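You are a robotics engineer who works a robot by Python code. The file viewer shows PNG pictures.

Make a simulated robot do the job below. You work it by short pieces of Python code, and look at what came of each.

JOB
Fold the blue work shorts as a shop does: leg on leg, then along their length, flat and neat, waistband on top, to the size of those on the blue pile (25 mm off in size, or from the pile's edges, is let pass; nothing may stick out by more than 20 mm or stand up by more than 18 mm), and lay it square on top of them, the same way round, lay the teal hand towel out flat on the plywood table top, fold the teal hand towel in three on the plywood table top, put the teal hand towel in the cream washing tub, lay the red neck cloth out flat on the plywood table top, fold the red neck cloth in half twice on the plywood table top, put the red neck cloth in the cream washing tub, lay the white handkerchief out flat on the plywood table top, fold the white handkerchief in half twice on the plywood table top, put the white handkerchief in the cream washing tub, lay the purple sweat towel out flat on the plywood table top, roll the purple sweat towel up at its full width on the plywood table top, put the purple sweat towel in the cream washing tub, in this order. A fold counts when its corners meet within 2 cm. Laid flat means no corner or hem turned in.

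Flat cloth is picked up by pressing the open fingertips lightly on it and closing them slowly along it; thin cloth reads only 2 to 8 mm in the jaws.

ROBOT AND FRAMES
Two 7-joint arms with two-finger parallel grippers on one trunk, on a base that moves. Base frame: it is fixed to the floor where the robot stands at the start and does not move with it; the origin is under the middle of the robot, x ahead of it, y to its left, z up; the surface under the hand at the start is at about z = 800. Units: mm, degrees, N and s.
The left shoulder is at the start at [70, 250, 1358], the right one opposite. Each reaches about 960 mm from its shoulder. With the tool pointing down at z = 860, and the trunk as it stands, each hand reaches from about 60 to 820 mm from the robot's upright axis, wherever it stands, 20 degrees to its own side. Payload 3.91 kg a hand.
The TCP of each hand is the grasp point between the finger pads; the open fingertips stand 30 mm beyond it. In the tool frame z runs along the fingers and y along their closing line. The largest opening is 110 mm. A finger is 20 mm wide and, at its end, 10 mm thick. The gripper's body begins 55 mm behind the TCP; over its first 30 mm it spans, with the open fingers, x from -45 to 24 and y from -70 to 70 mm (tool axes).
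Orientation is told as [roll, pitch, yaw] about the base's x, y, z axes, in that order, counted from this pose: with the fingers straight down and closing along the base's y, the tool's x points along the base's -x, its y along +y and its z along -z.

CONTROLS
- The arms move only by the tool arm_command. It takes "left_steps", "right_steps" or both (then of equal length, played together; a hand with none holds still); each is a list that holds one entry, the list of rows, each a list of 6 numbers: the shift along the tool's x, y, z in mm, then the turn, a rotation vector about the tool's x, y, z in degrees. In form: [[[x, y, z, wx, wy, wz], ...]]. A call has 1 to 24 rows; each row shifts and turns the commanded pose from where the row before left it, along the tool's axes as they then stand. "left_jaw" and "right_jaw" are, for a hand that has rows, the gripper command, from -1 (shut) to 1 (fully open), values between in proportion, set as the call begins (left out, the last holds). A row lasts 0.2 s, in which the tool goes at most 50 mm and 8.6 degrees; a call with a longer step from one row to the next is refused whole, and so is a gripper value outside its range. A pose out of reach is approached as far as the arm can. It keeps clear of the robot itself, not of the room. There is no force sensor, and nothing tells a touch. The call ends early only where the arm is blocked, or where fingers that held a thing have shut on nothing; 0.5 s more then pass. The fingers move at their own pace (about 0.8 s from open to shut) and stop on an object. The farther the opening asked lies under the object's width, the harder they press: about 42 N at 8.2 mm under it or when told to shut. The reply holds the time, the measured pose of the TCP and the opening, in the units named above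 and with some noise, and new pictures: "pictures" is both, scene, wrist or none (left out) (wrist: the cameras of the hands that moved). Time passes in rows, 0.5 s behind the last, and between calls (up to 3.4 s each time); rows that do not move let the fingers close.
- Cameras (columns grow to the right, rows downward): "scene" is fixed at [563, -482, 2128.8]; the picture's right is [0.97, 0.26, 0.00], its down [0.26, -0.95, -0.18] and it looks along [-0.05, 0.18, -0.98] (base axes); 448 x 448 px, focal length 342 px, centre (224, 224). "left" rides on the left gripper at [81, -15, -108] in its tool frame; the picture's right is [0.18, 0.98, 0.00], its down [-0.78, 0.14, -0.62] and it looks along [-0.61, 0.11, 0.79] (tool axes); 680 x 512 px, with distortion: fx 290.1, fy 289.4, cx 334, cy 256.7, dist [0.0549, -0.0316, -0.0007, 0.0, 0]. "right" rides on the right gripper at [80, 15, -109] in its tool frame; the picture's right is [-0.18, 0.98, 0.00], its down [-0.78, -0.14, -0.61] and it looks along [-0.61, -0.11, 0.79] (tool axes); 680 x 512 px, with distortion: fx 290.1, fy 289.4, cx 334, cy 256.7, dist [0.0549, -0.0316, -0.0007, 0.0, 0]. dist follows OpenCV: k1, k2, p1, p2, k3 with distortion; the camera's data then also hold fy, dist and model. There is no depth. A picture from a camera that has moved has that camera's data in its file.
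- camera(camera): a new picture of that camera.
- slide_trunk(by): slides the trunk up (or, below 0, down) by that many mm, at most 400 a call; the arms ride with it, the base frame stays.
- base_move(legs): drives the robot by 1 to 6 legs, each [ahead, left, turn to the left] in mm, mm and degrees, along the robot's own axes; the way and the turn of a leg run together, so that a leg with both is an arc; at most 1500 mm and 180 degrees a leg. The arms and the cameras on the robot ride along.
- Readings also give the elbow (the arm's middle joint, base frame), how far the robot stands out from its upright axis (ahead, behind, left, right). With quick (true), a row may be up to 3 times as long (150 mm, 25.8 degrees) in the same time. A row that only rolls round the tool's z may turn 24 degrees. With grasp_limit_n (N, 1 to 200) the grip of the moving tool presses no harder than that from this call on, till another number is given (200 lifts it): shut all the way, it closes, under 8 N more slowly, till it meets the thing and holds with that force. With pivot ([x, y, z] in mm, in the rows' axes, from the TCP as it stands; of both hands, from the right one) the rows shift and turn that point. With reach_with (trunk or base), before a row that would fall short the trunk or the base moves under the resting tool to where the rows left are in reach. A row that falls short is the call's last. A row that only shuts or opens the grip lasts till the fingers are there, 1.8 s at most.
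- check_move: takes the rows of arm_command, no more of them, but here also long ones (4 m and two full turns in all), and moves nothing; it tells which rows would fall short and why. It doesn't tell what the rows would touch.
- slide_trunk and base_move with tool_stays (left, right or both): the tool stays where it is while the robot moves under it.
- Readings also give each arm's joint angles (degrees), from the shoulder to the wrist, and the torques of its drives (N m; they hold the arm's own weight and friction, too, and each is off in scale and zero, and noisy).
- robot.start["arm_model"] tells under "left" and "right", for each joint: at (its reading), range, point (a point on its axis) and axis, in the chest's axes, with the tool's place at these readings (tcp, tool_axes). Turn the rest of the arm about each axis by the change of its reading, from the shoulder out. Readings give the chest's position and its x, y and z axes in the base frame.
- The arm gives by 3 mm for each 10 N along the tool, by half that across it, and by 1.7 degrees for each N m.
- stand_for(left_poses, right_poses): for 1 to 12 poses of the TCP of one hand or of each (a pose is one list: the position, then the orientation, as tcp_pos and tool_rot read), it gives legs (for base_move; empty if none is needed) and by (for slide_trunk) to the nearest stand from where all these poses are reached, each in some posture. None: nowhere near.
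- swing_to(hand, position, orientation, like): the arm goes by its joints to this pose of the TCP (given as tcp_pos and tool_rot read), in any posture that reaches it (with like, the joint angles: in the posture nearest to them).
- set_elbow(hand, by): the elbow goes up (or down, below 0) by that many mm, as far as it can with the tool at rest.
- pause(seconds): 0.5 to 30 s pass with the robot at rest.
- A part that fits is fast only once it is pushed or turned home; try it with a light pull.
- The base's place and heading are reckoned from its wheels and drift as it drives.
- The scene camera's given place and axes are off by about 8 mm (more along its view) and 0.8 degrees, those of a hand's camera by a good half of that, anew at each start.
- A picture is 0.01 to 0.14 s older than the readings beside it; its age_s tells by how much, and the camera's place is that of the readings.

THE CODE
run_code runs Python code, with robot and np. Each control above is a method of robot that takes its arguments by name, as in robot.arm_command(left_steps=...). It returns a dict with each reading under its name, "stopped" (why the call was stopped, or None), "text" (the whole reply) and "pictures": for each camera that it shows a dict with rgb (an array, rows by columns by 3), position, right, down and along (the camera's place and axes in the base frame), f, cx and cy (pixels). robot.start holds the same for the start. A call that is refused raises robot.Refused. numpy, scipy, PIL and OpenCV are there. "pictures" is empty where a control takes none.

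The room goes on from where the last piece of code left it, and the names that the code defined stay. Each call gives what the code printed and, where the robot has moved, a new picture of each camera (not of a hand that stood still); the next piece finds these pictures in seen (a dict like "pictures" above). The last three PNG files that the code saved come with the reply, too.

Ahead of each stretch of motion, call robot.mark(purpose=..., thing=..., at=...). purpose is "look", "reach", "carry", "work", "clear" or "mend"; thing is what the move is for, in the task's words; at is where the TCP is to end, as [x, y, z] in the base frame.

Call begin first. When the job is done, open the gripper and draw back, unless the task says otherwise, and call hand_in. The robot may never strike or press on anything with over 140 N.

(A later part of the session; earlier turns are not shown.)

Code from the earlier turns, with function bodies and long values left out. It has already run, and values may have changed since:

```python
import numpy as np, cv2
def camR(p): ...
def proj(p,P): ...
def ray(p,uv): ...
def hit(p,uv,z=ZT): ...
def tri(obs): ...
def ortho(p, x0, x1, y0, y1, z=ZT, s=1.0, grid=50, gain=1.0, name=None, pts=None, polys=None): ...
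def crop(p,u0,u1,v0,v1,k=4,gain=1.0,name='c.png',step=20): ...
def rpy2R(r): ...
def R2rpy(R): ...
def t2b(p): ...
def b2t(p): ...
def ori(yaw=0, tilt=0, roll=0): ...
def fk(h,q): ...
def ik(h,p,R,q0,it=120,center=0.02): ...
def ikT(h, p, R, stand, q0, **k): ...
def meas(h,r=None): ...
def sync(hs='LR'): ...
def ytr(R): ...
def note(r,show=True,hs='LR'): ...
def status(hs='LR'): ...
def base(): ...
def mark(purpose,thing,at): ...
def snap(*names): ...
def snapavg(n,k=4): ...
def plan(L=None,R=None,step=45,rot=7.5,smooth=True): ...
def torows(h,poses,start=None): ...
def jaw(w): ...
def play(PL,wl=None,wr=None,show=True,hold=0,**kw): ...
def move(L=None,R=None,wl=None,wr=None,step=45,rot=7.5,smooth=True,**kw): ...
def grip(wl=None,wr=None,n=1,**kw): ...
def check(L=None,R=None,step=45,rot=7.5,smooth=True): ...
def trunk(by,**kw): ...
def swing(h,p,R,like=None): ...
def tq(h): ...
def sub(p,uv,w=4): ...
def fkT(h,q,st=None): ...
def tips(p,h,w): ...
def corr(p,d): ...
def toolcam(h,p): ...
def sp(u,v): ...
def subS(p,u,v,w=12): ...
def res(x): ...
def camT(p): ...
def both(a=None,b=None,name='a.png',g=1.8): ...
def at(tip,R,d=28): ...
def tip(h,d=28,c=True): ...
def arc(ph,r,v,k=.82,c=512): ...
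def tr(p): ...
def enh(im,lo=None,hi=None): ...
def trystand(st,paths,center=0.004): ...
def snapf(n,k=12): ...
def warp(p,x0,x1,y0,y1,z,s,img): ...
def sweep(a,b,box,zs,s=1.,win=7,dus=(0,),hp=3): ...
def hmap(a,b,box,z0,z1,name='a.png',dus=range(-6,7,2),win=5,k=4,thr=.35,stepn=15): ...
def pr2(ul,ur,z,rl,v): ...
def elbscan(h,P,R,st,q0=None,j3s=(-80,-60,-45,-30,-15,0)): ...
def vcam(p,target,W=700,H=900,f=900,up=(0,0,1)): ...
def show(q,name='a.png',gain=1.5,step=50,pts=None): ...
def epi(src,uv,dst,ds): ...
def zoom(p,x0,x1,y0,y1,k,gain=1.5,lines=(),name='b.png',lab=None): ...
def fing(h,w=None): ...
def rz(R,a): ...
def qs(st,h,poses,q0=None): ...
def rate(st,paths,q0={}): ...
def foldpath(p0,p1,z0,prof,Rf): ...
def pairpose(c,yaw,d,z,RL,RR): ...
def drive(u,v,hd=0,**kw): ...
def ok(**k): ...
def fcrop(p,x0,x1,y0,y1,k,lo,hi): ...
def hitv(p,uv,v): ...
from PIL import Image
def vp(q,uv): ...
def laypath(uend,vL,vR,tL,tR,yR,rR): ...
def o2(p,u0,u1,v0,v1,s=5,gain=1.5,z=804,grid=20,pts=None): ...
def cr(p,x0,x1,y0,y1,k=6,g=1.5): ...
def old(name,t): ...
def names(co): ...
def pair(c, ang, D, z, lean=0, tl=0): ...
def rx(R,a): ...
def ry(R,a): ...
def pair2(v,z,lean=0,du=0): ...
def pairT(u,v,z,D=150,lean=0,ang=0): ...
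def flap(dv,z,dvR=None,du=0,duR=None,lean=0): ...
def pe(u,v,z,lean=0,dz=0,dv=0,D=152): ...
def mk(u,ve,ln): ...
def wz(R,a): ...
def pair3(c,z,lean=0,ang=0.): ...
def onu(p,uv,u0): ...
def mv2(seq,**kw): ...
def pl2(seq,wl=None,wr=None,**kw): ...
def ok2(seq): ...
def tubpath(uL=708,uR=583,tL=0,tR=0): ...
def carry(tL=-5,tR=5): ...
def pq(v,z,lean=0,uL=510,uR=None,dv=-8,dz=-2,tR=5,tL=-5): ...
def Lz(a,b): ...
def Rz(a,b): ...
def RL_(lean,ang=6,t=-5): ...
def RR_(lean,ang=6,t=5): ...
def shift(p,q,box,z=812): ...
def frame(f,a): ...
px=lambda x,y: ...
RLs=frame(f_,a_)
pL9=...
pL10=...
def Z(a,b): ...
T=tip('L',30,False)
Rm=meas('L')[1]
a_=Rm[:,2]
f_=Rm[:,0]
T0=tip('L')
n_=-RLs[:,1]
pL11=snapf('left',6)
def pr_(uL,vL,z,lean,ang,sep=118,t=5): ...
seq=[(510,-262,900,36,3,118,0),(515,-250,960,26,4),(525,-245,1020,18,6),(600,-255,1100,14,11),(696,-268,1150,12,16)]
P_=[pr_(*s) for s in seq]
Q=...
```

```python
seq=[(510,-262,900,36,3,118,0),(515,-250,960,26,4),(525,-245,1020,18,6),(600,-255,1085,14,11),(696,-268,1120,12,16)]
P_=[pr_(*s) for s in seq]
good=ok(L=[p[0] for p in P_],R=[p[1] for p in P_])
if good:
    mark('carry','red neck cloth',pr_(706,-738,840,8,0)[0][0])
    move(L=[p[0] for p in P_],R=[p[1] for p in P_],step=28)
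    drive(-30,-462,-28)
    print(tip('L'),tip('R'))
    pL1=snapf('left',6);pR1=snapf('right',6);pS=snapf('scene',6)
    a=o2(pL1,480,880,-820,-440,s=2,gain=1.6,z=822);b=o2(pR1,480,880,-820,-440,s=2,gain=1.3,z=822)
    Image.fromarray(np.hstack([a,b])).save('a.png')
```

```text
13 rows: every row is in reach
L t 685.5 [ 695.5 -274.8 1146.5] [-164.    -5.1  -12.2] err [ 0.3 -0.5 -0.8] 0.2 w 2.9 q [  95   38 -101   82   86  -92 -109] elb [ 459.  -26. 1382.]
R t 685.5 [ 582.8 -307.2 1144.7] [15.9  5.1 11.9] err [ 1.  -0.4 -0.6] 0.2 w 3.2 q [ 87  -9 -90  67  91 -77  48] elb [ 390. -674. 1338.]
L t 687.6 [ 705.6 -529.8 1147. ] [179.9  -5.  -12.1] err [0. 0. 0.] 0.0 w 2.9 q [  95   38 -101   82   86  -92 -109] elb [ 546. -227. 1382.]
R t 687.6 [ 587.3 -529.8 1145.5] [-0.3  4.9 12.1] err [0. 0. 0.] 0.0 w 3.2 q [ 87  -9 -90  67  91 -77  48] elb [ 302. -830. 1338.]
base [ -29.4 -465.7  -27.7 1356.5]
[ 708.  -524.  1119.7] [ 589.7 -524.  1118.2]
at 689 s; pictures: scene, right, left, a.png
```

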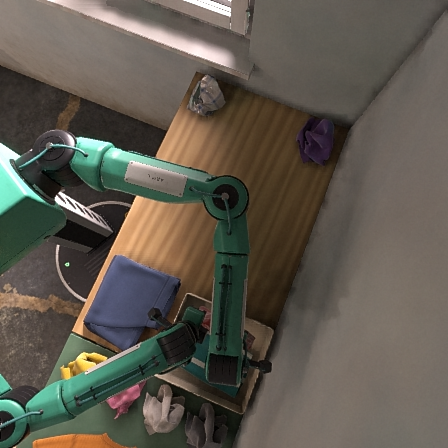

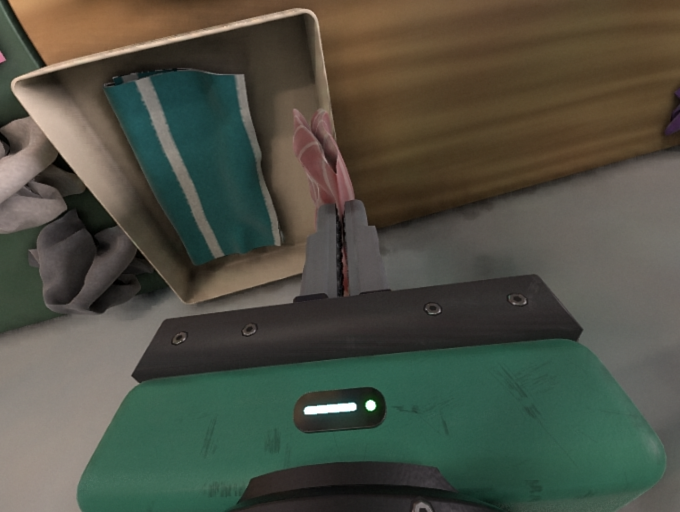

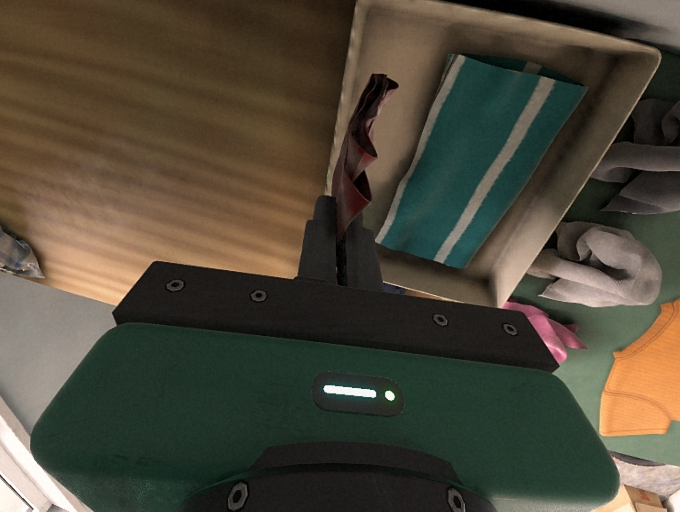

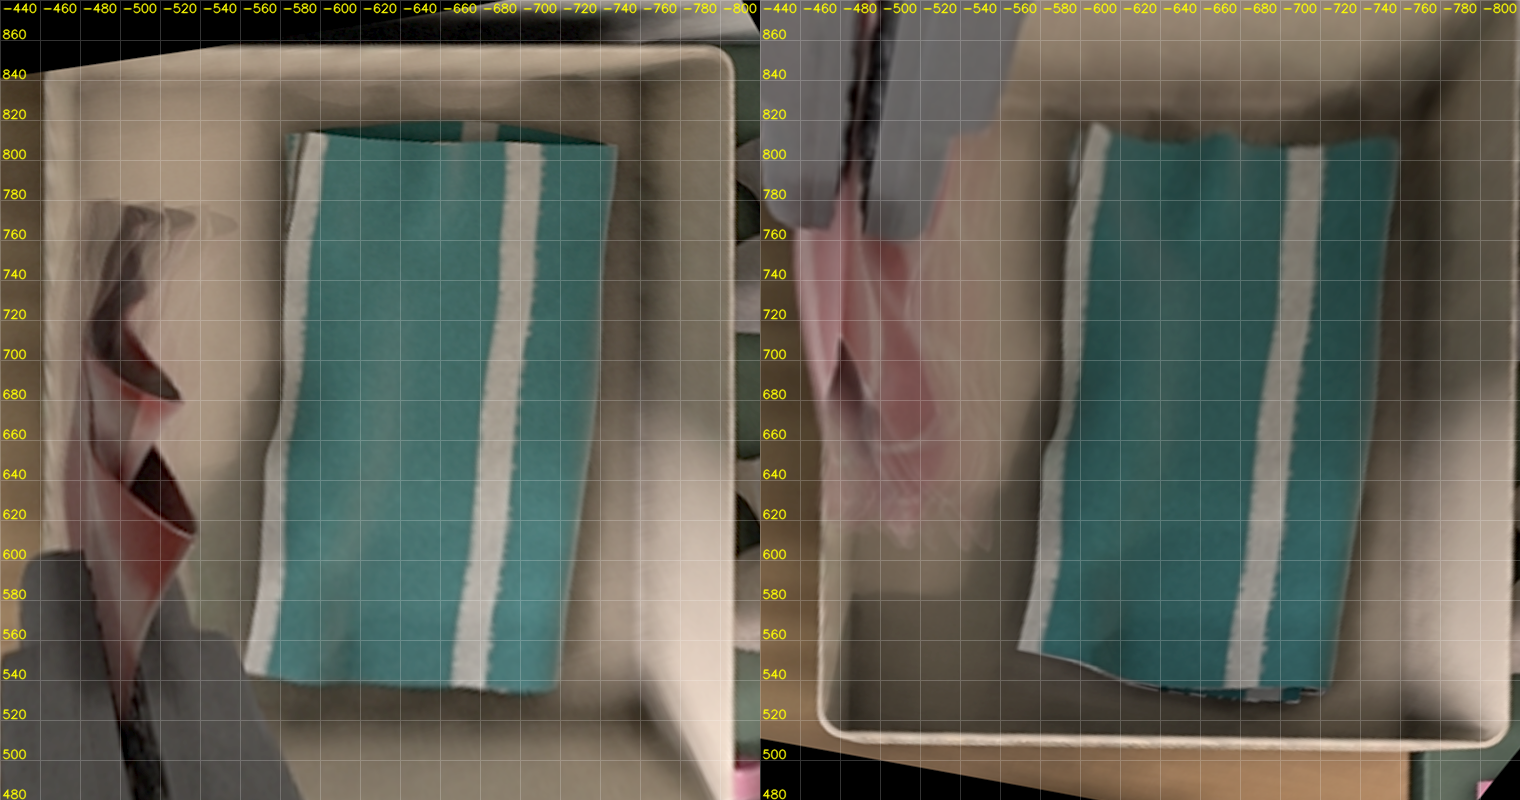

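```python
seq=[(700,-548,1004,11,0),(700,-600,988,9,0),(700,-652,962,8,0)]
trunk(-107)
P_=[pr_(*s) for s in seq]
good=ok(L=[p[0] for p in P_]+[pr_(700,-742,845,6,0)[0]],R=[p[1] for p in P_]+[pr_(700,-742,845,6,0)[1]])
if good:
    move(L=[p[0] for p in P_],R=[p[1] for p in P_],step=15)
    pL1=snapf('left',6);pR1=snapf('right',6)
    Image.fromarray(np.hstack([cr(pL1,240,420,40,270,4,2.2),cr(pR1,270,450,40,270,4,1.3)])).save('b.png')
    a=o2(pL1,660,820,-700,-520,s=5,gain=1.9,z=828)
```

```text
L t 693.1 [ 705.3 -529.7 1041.5] [180.   -5.1 -12.1] err [0. 0. 0.] 0.0 w 2.9 q [  95   38 -101   82   86  -92 -109] elb [ 546. -227. 1275.]
R t 693.1 [ 586.4 -530.4 1039.2] [-0.3  4.9 12.1] err [0. 0. 0.] 0.0 w 3.2 q [ 87  -9 -90  67  91 -77  48] elb [ 301. -830. 1231.]
base [ -29.3 -465.6  -27.7 1249.3]
7 rows: every row is in reach
L t 696.5 [ 697.3 -657.5  988.1] [-179.9   -5.1   -8.2] err [-0.3 -1.6 -1.5] 0.2 w 2.9 q [  89   21  -99   66   85  -87 -107] elb [ 545. -341. 1239.]
R t 696.5 [ 580.2 -657.3  987.8] [0.1 4.7 8. ] err [ 0.6 -1.4  0.2] 0.3 w 3.2 q [ 84   4 -93  72  88 -76  41] elb [ 268. -908. 1210.]
at 697 s; pictures: scene, right, left, b.png, a.png
```

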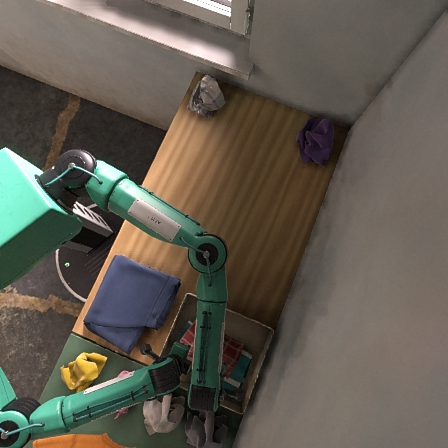

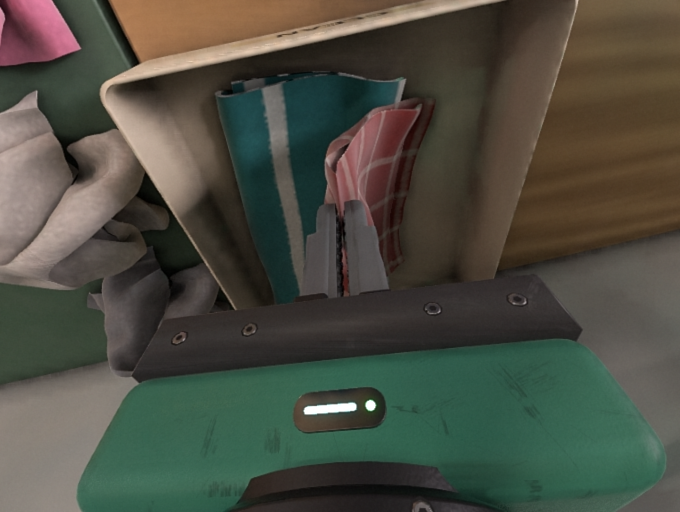

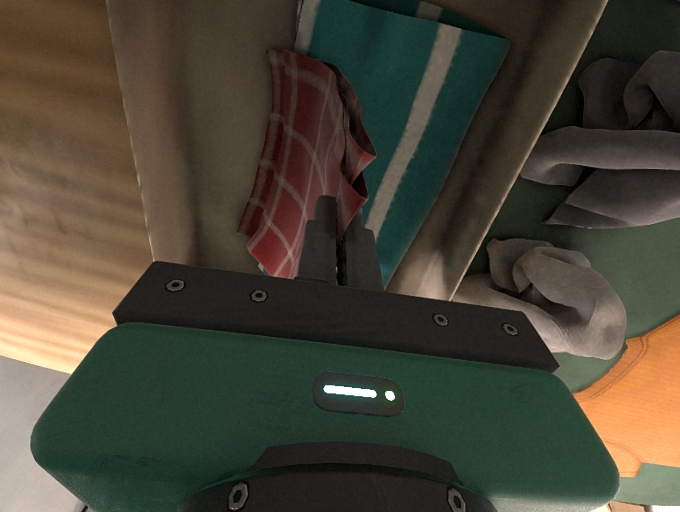

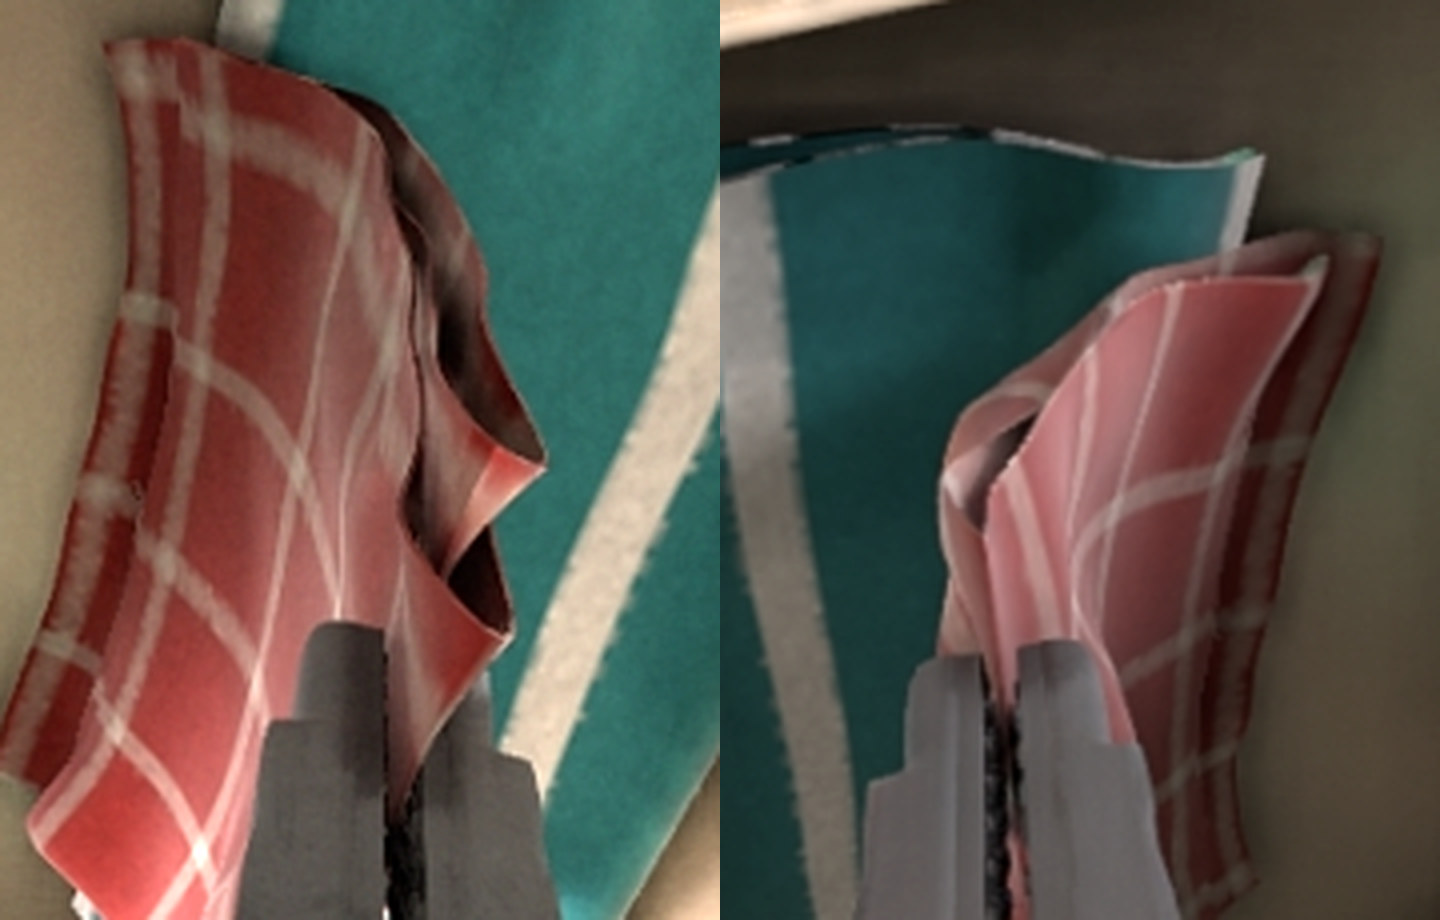

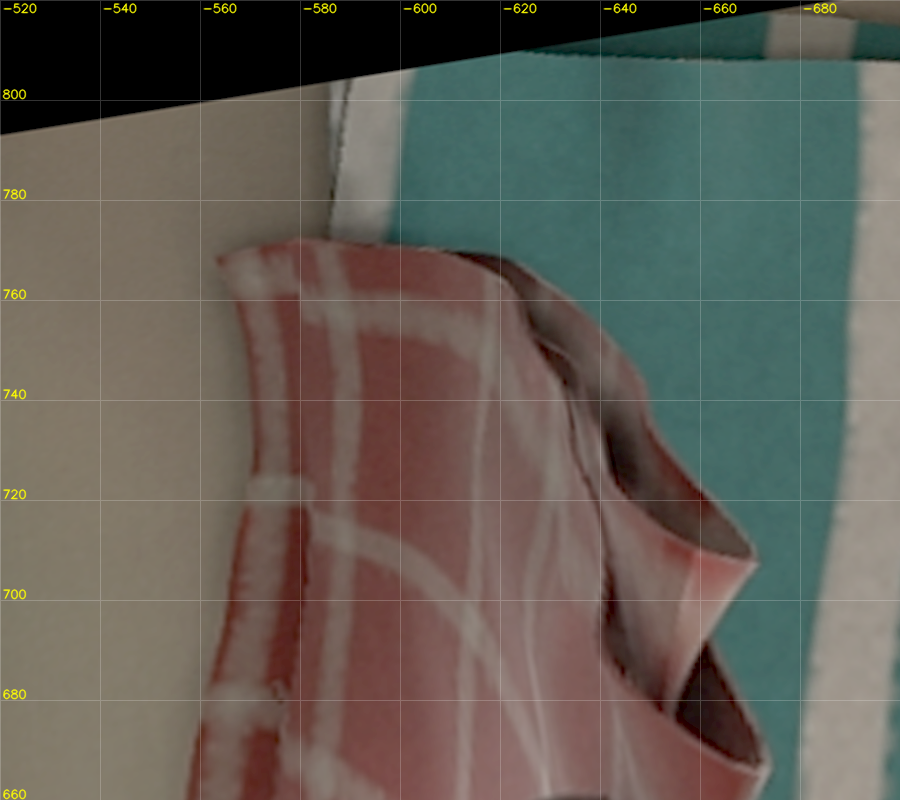

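```python
seq=[(699,-700,908,8,0),(698,-735,862,7,0),(698,-748,842,6,0)]
P_=[pr_(*s) for s in seq]
good=ok(L=[p[0] for p in P_],R=[p[1] for p in P_])
if good:
    move(L=[p[0] for p in P_],R=[p[1] for p in P_],step=15)
    pL1=snapf('left',8);pR1=snapf('right',6)
    a=o2(pL1,640,820,-790,-520,s=5,gain=1.9,z=828)
```

```text
4 rows: every row is in reach
L t 700.4 [ 695.2 -752.9  867.9] [179.9  -4.9  -6. ] err [-0.3 -2.  -1.8] 0.1 w 2.9 q [  78    2 -100   36   83  -77 -116] elb [ 493. -464. 1161.]
R t 700.4 [ 577.5 -751.   867.2] [0.3 5.3 6.3] err [-0.1 -0.  -0.5] 0.5 w 3.2 q [ 76   9 -97  66  83 -68  30] elb [ 238. -937. 1150.]
at 700 s; pictures: scene, right, left, a.png
```

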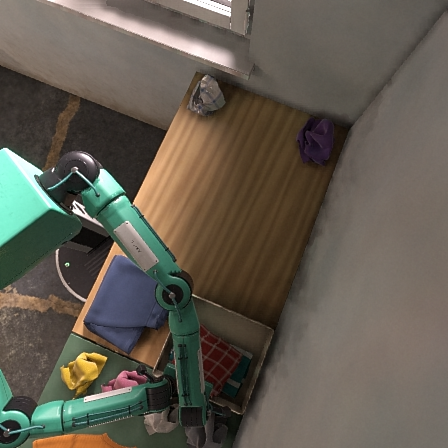

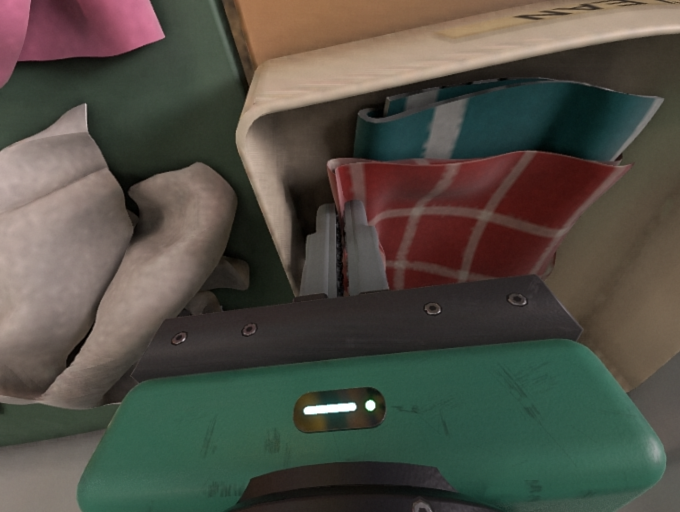

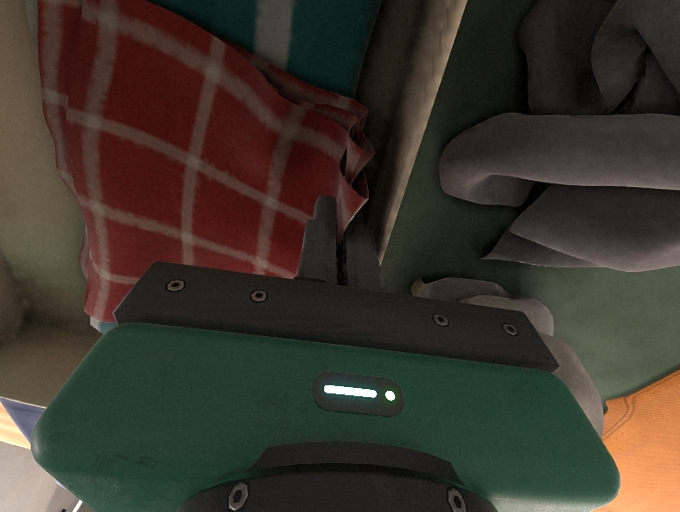

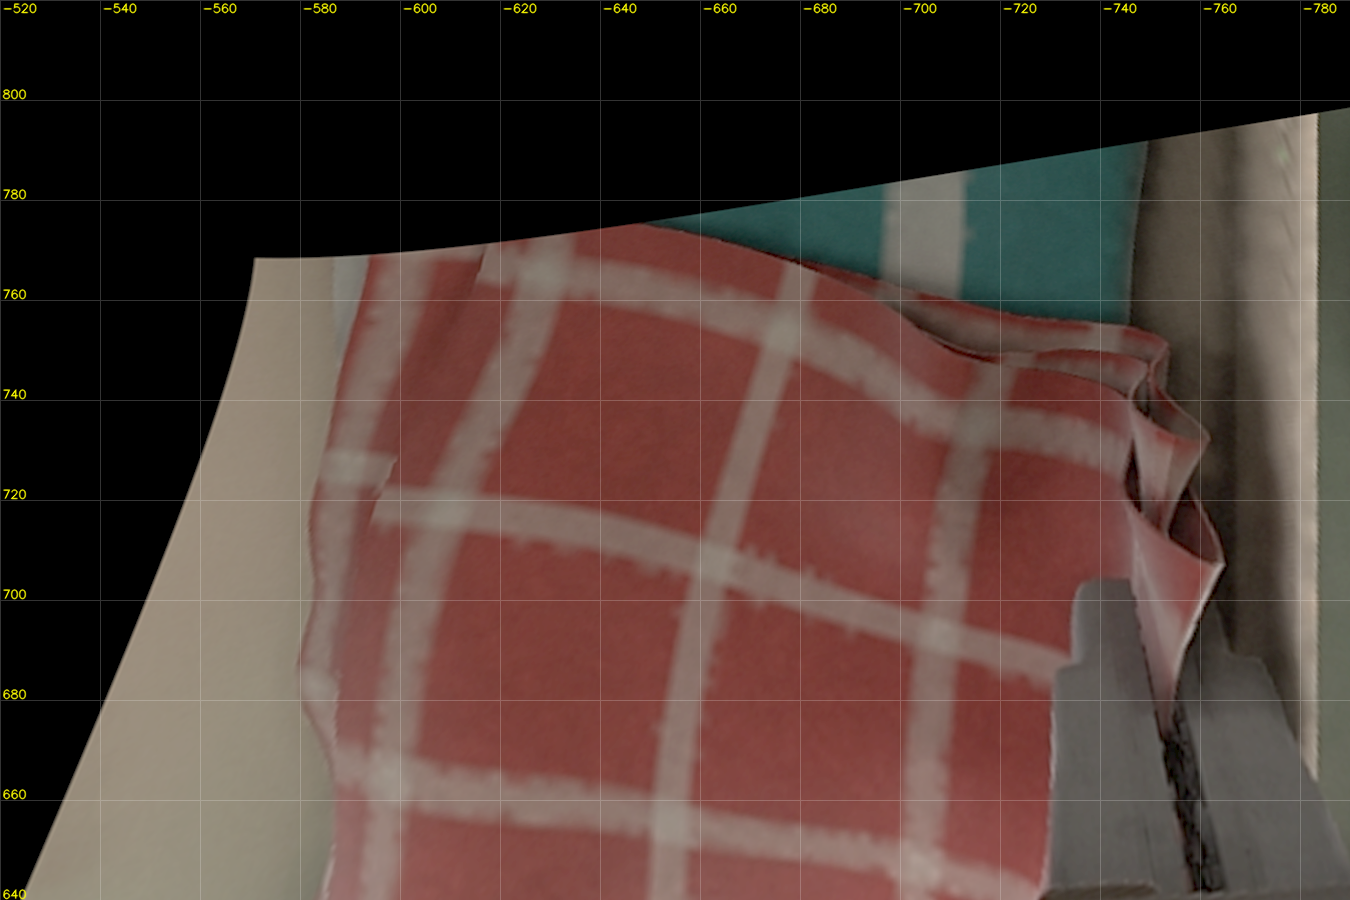

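```python
mark('clear','red neck cloth',pr_(735,-660,930,0,0)[0][0])
P_=[pr_(698,-745,842,5,0)]
play({'L':[p[0] for p in P_],'R':[p[1] for p in P_]},wl=16,wr=16,grasp_limit_n=200)
P_=[pr_(*s) for s in [(695,-747,865,4,0),(693,-745,900,2,0),(715,-700,930,0,0,130),(735,-660,930,0,0,150)]]
good=ok(L=[p[0] for p in P_],R=[p[1] for p in P_])
if good:
    move(L=[p[0] for p in P_],R=[p[1] for p in P_],step=22)
    pL1=snapf('left',12);pR1=snapf('right',8)
    a=o2(pL1,520,830,-790,-540,s=3,gain=1.9,z=830);b=o2(pR1,520,830,-790,-540,s=3,gain=1.5,z=830)
    Image.fromarray(np.hstack([a,b])).save('b.png')
    a=o2(pL1,720,810,-680,-570,s=9,gain=2.2,z=828,grid=10)
```

```text
L t 702.0 [ 695.5 -748.7  867.9] [180.   -5.1  -5.3] err [-0.1 -1.3 -1.9] 0.3 w 16.0 q [  78    4 -100   38   83  -76 -115] elb [ 498. -454. 1162.]
R t 702.0 [ 577.6 -748.   867.2] [0.3 5.1 5.2] err [ 0.  -0.6 -0.6] 0.3 w 16.3 q [ 76   8 -97  66  82 -69  31] elb [ 240. -934. 1152.]
4 rows: every row is in reach
L t 704.8 [ 732.1 -660.2  956.2] [179.8  -4.9  -0.3] err [-0.4 -0.2 -1.7] 0.4 w 16.0 q [  85   22  -97   60   86  -78 -113] elb [ 544. -335. 1215.]
R t 704.8 [ 583.3 -660.8  955.5] [0.1 4.9 0.1] err [ 0.8 -0.8 -0.4] 0.2 w 16.3 q [ 84   0 -97  70  84 -77  43] elb [ 276. -890. 1207.]
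at 705 s; pictures: scene, right, left, b.png, a.png
```

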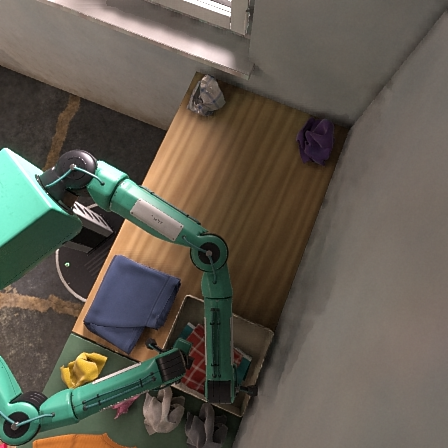

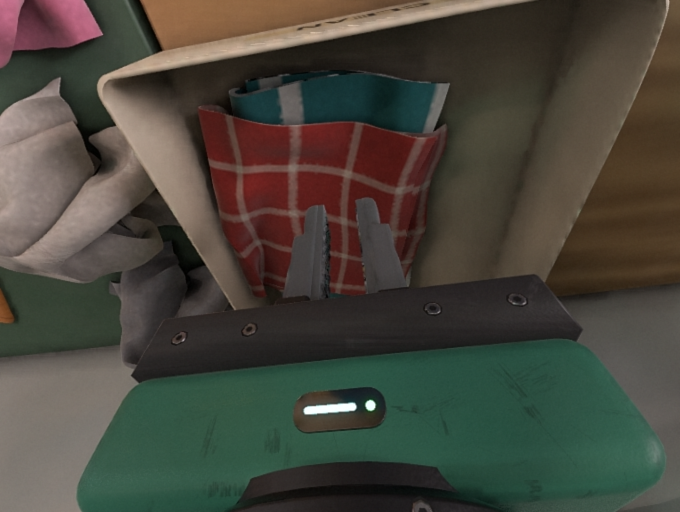

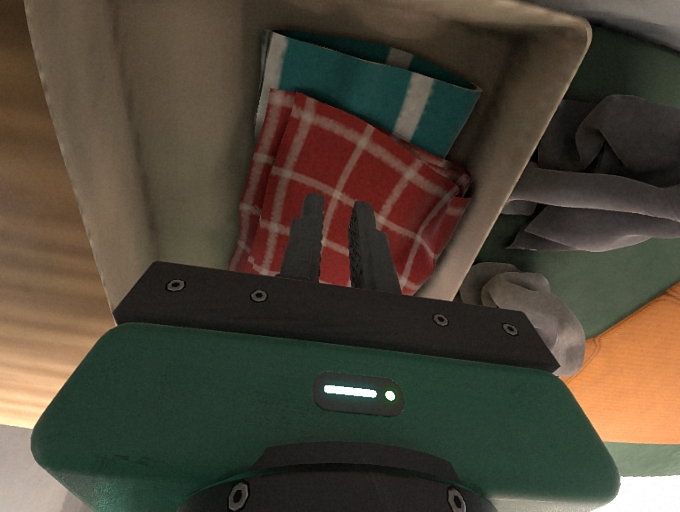

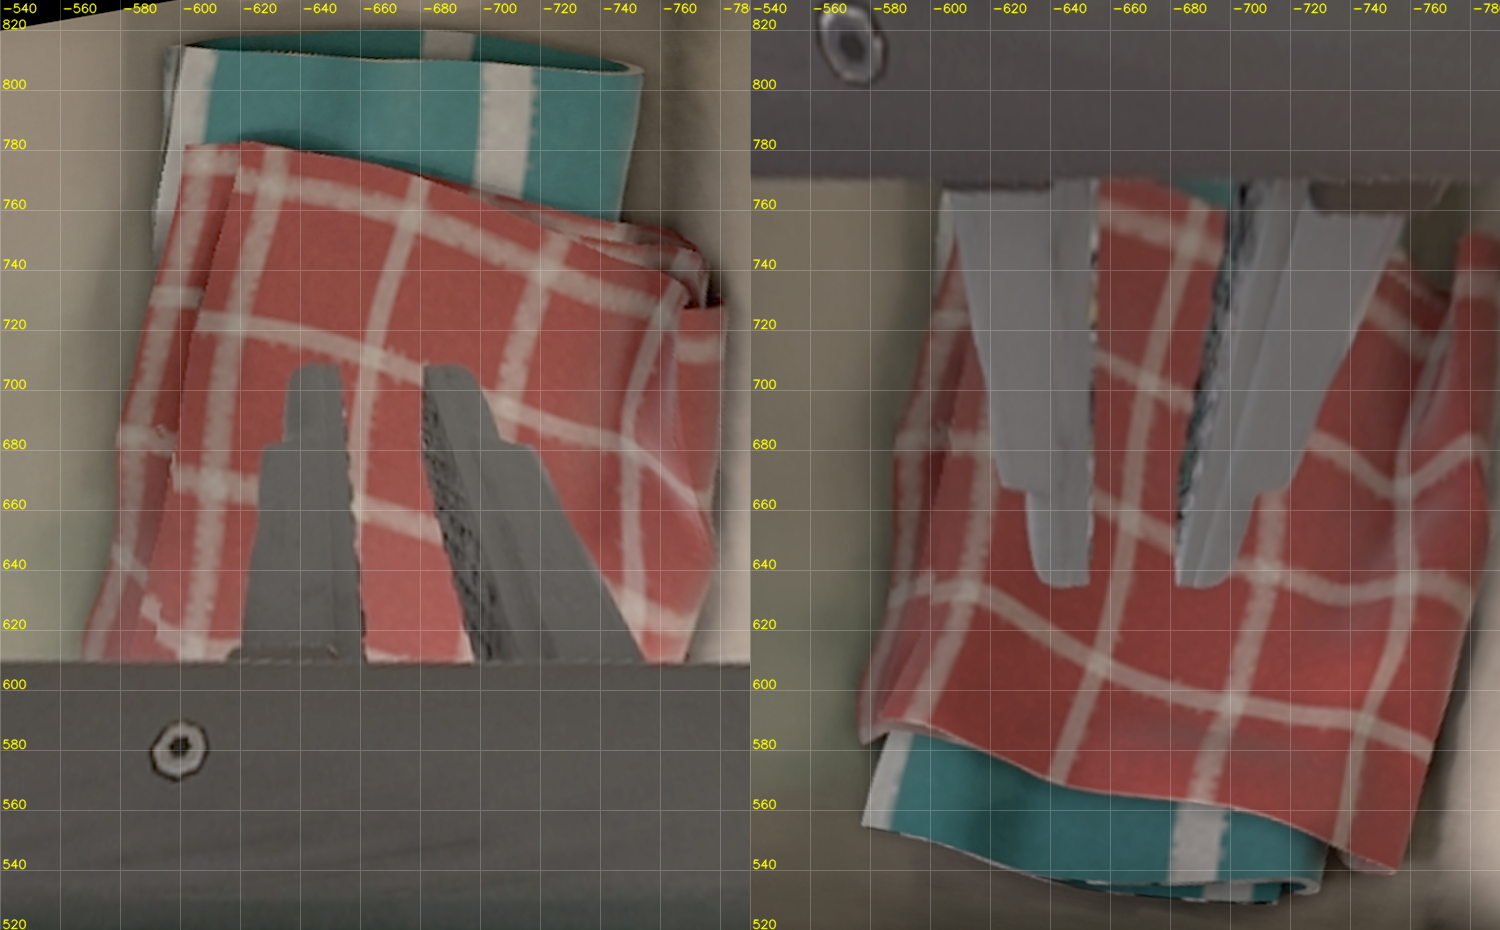

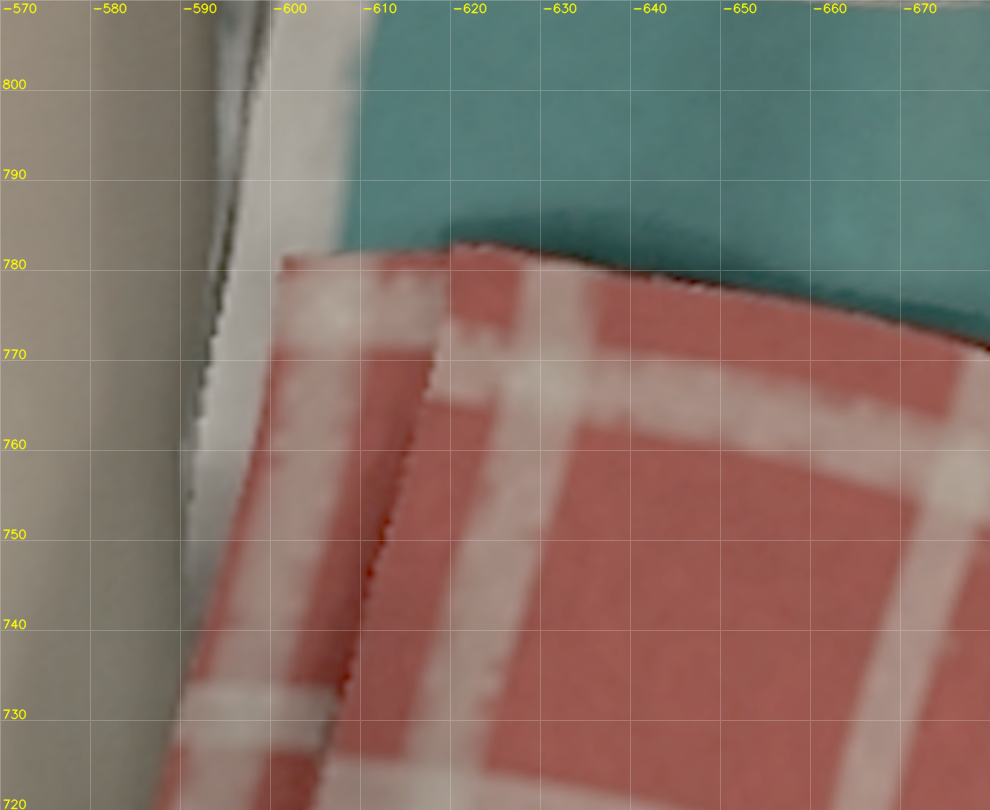

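```python
Image.fromarray(cr(pL1,250,490,75,235,6,2.6)).save('b.png')
a=o2(pL1,710,800,-790,-590,s=8,gain=2.4,z=832,grid=10)
print(pL1['position'])
```

```text
[ 803.4 -644.9 1077.3]
at 705 s; pictures: b.png, a.png
```

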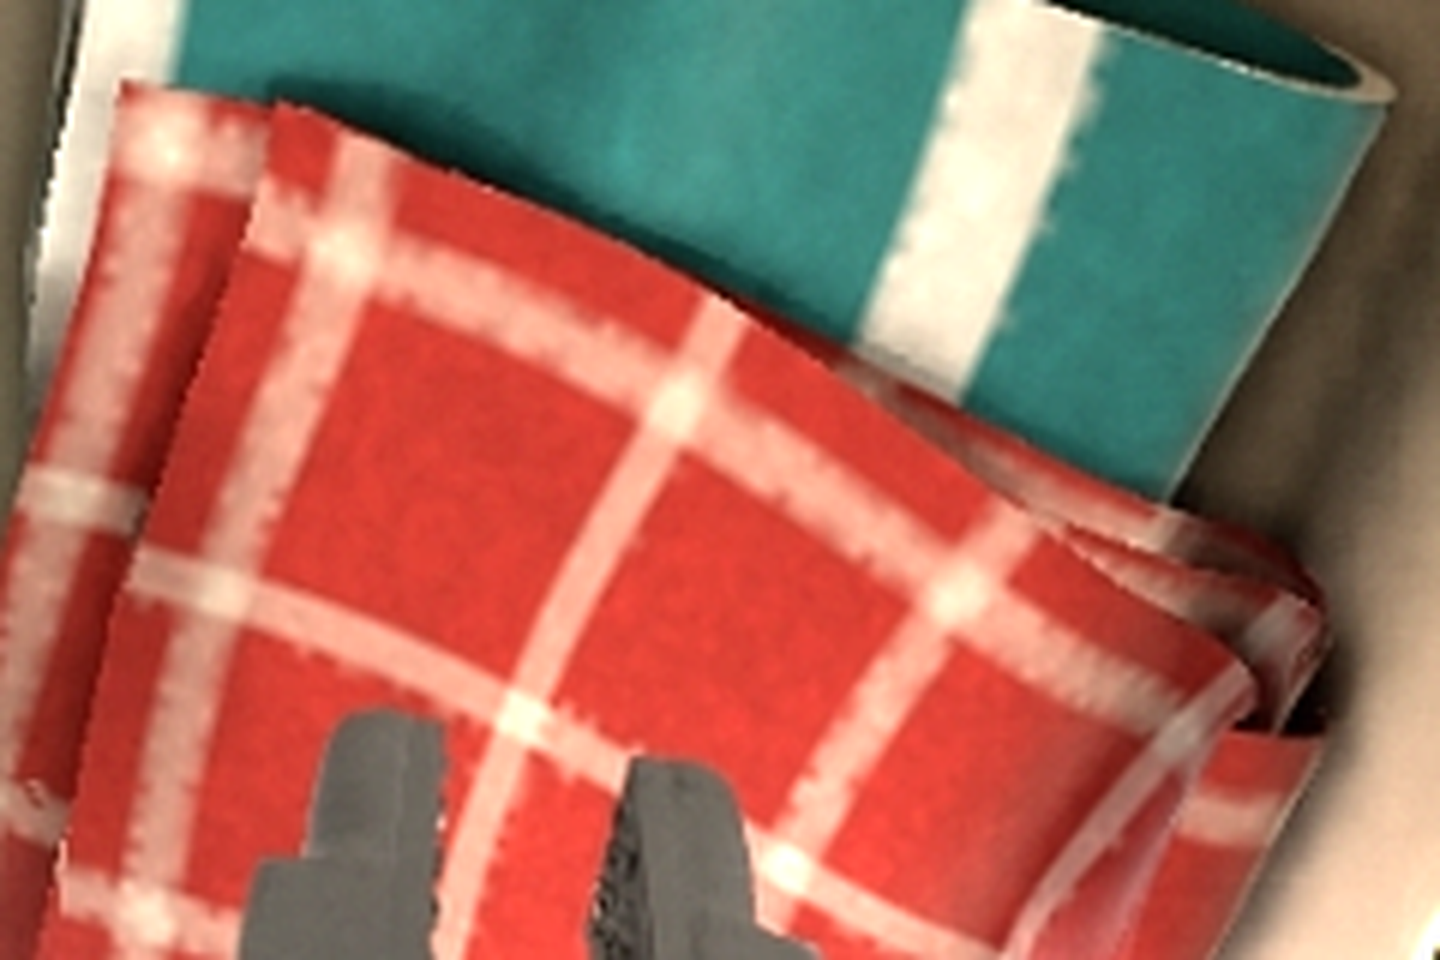

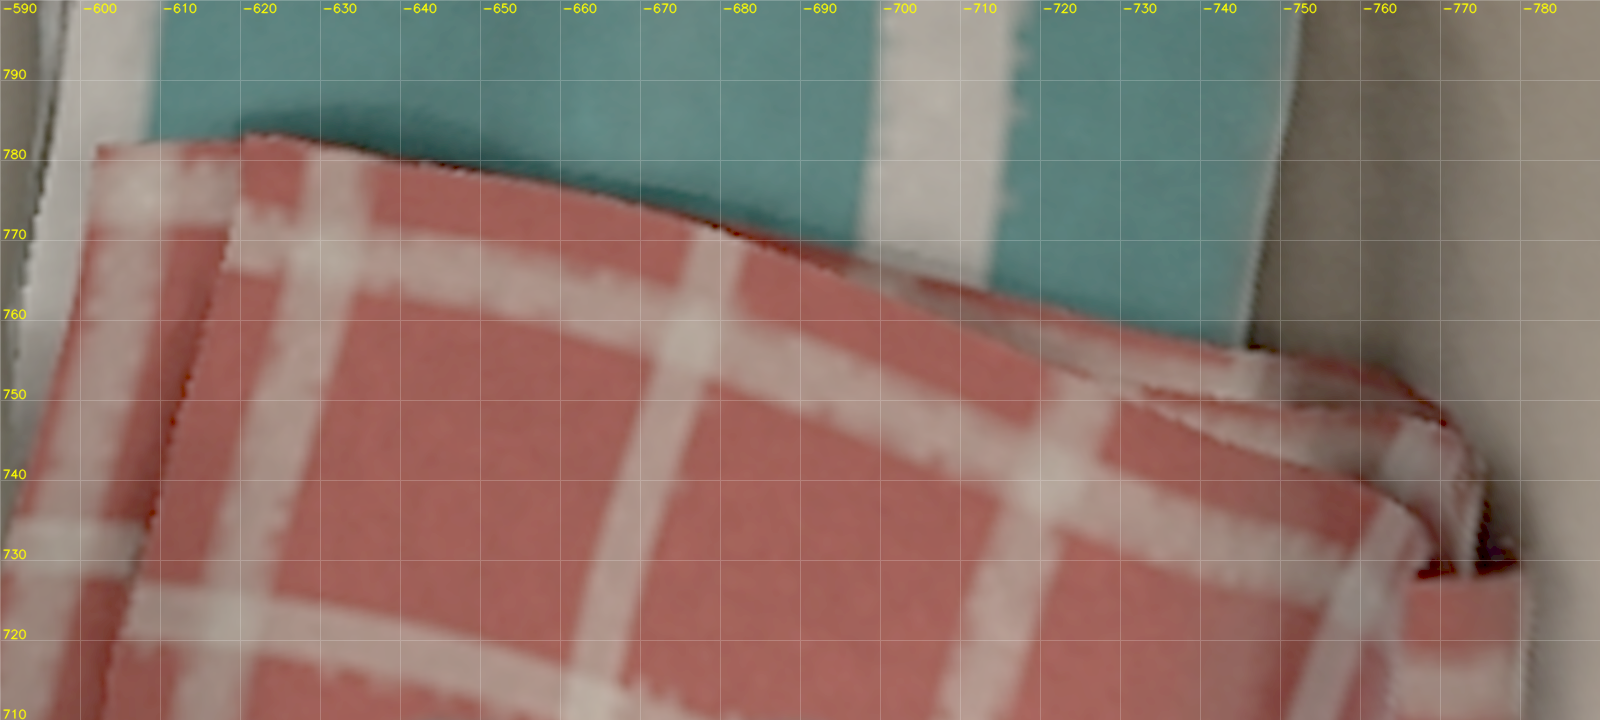

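```python
def two(B,A,z,roll=0,t=15):
    # B: contact point of right finger, A: of left finger (near edges); z: height of that edge
    B=np.array(B,float);A=np.array(A,float);d=A-B;L_=np.linalg.norm(d);ang=-np.degrees(np.arctan2(d[0],d[1]))
    R_=wz(rx(ori(-180,-t,0),roll),ang);c=np.array([*(A+B)/2,z])
    return (c-30*R_[:,2]+10*R_[:,0],R_),L_-8
P,w=two((755.5,-733),(762.5,-650),862);print(P[0],w,P[1].round(2),P[0]+P[1]@np.array([81,-15,-108]))
P2,w2=two((755.5,-733),(754,-636),820)
good=ok(L=[P,two((755.5,-733),(762.5,-650),820)[0],P2])
if good:
    mark('reach','red neck cloth',P[0])
    move(L=[P],wl=w,step=30)
    pL2=snapf('left',12)
    Image.fromarray(cr(pL2,190,490,70,270,5,2.6)).save('b.png')
    a=o2(pL2,710,800,-790,-590,s=8,gain=2.4,z=832,grid=10)
```

```text
[ 760.9 -691.7  893.6] 75.2946576918352 [[ 1.  -0.1  0.3]
 [-0.1 -1.  -0. ]
 [ 0.3 -0.  -1. ]] [ 812.3 -680.9 1018.9]
4 rows: every row is in reach
L t 706.5 [ 760.3 -692.9  891.7] [175.3 -15.   -0.3] err [-0.5 -1.2 -1.9] 0.3 w 75.2 q [  80   16 -100   51   76  -67 -116] elb [ 532. -377. 1180.]
at 707 s; pictures: scene, left, b.png, a.png
```

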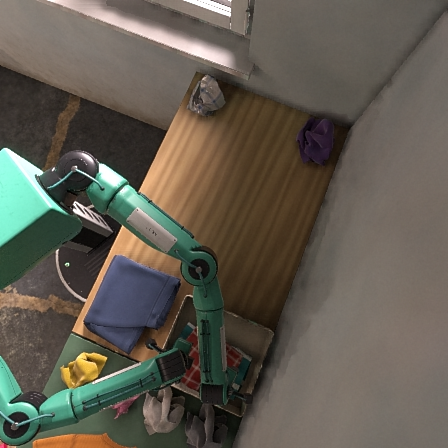

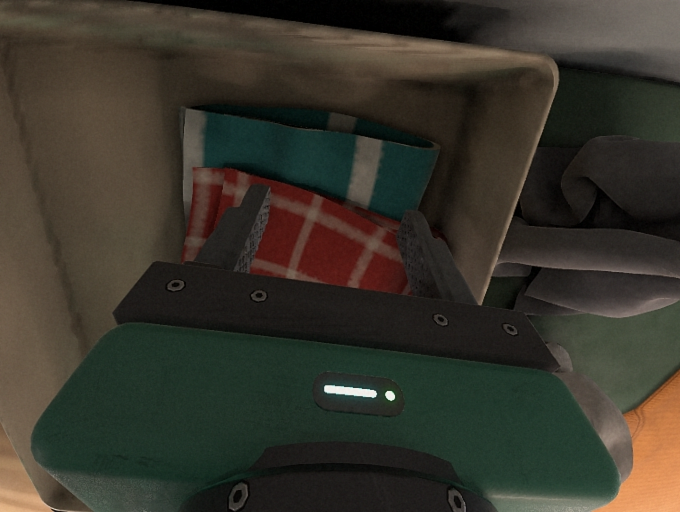

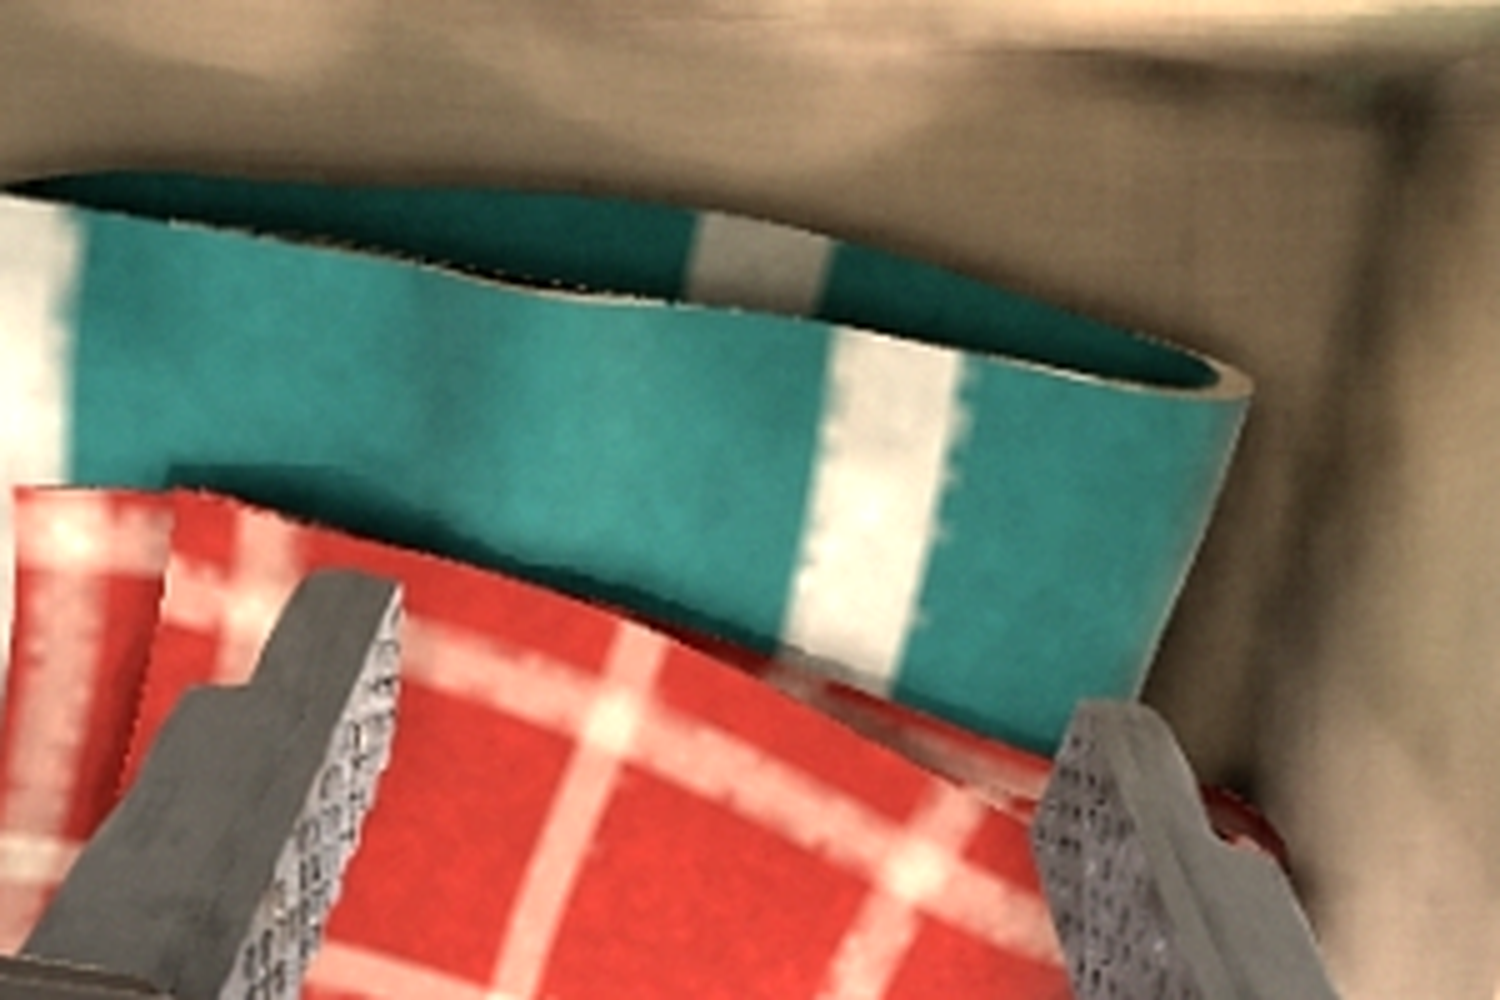

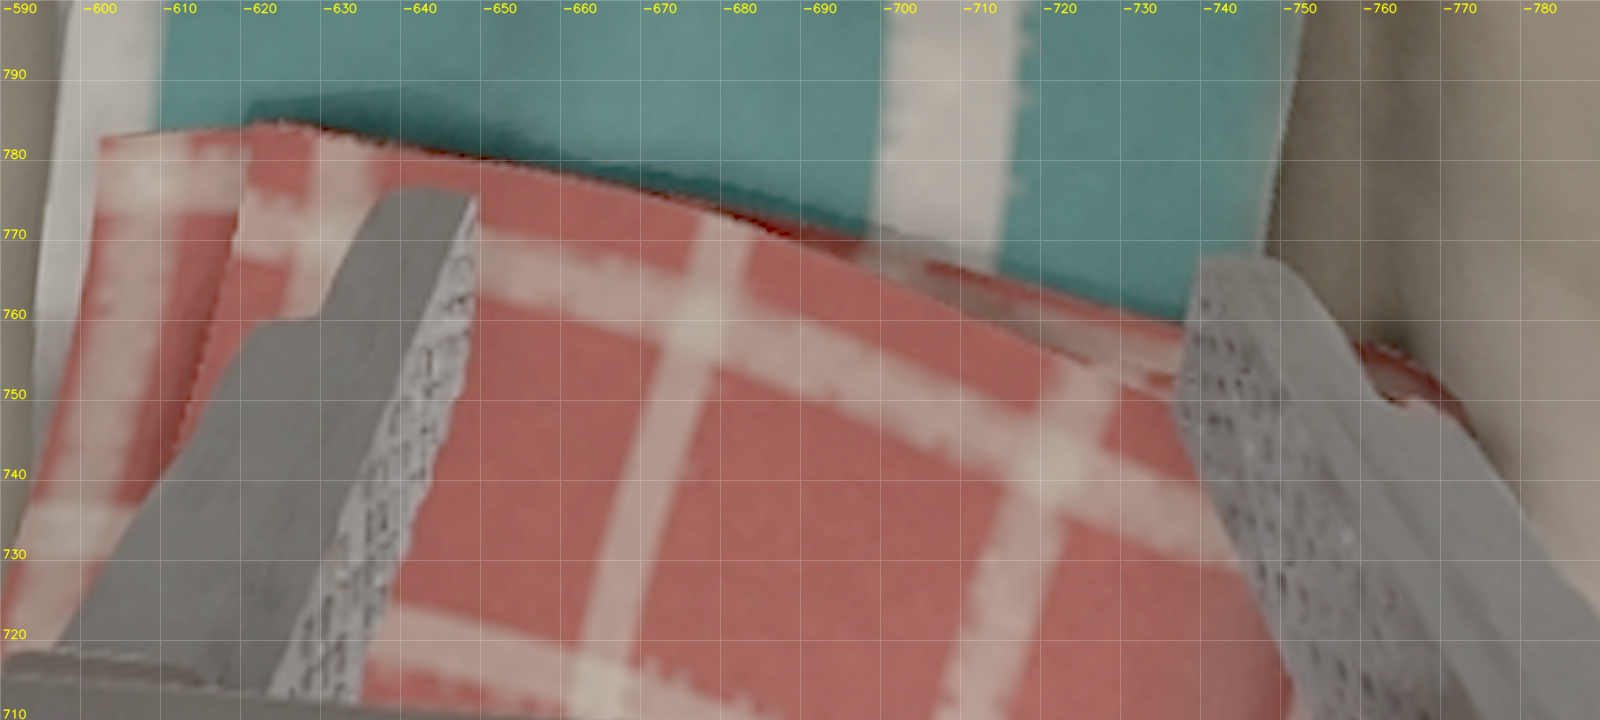

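```python
B0=(757,-731);A0=(764,-648)
mark('work','red neck cloth',two(B0,A0,826)[0][0])
play({'L':[two(B0,A0,z)[0] for z in (848,838,831,826)]})
pL3=snapf('left',10)
a=o2(pL3,720,800,-780,-590,s=8,gain=2.6,z=829,grid=10)
w0=two(B0,A0,826)[1]
for k in (1,2):
    B=(757-0.5*k,-731-1.5*k);A=(764-2.5*k,-648+4*k);P,w=two(B,A,826)
    play({'L':[P]},wl=w,grasp_limit_n=30)
pL4=snapf('left',10)
b=o2(pL4,720,800,-780,-590,s=8,gain=2.6,z=829,grid=10)
Image.fromarray(np.vstack([a,b])).save('a.png')
```

```text
L t 707.6 [ 762.2 -691.5  856.3] [175.3 -15.   -0.3] err [-0.2 -1.9 -1.3] 0.3 w 75.2 q [  78   14 -102   47   77  -64 -117] elb [ 525. -387. 1162.]
L t 708.3 [ 760.6 -689.9  856.6] [176.8 -15.   -0.3] err [-0.3 -1.6 -1. ] 0.3 w 80.3 q [  78   14 -102   48   76  -64 -116] elb [ 526. -386. 1163.]
L t 709.1 [ 759.1 -688.3  856.6] [178.3 -15.1   0.1] err [-0.3 -1.2 -1. ] 0.2 w 86.1 q [  78   15 -102   48   76  -64 -113] elb [ 526. -382. 1163.]
at 709 s; pictures: scene, left, a.png
```

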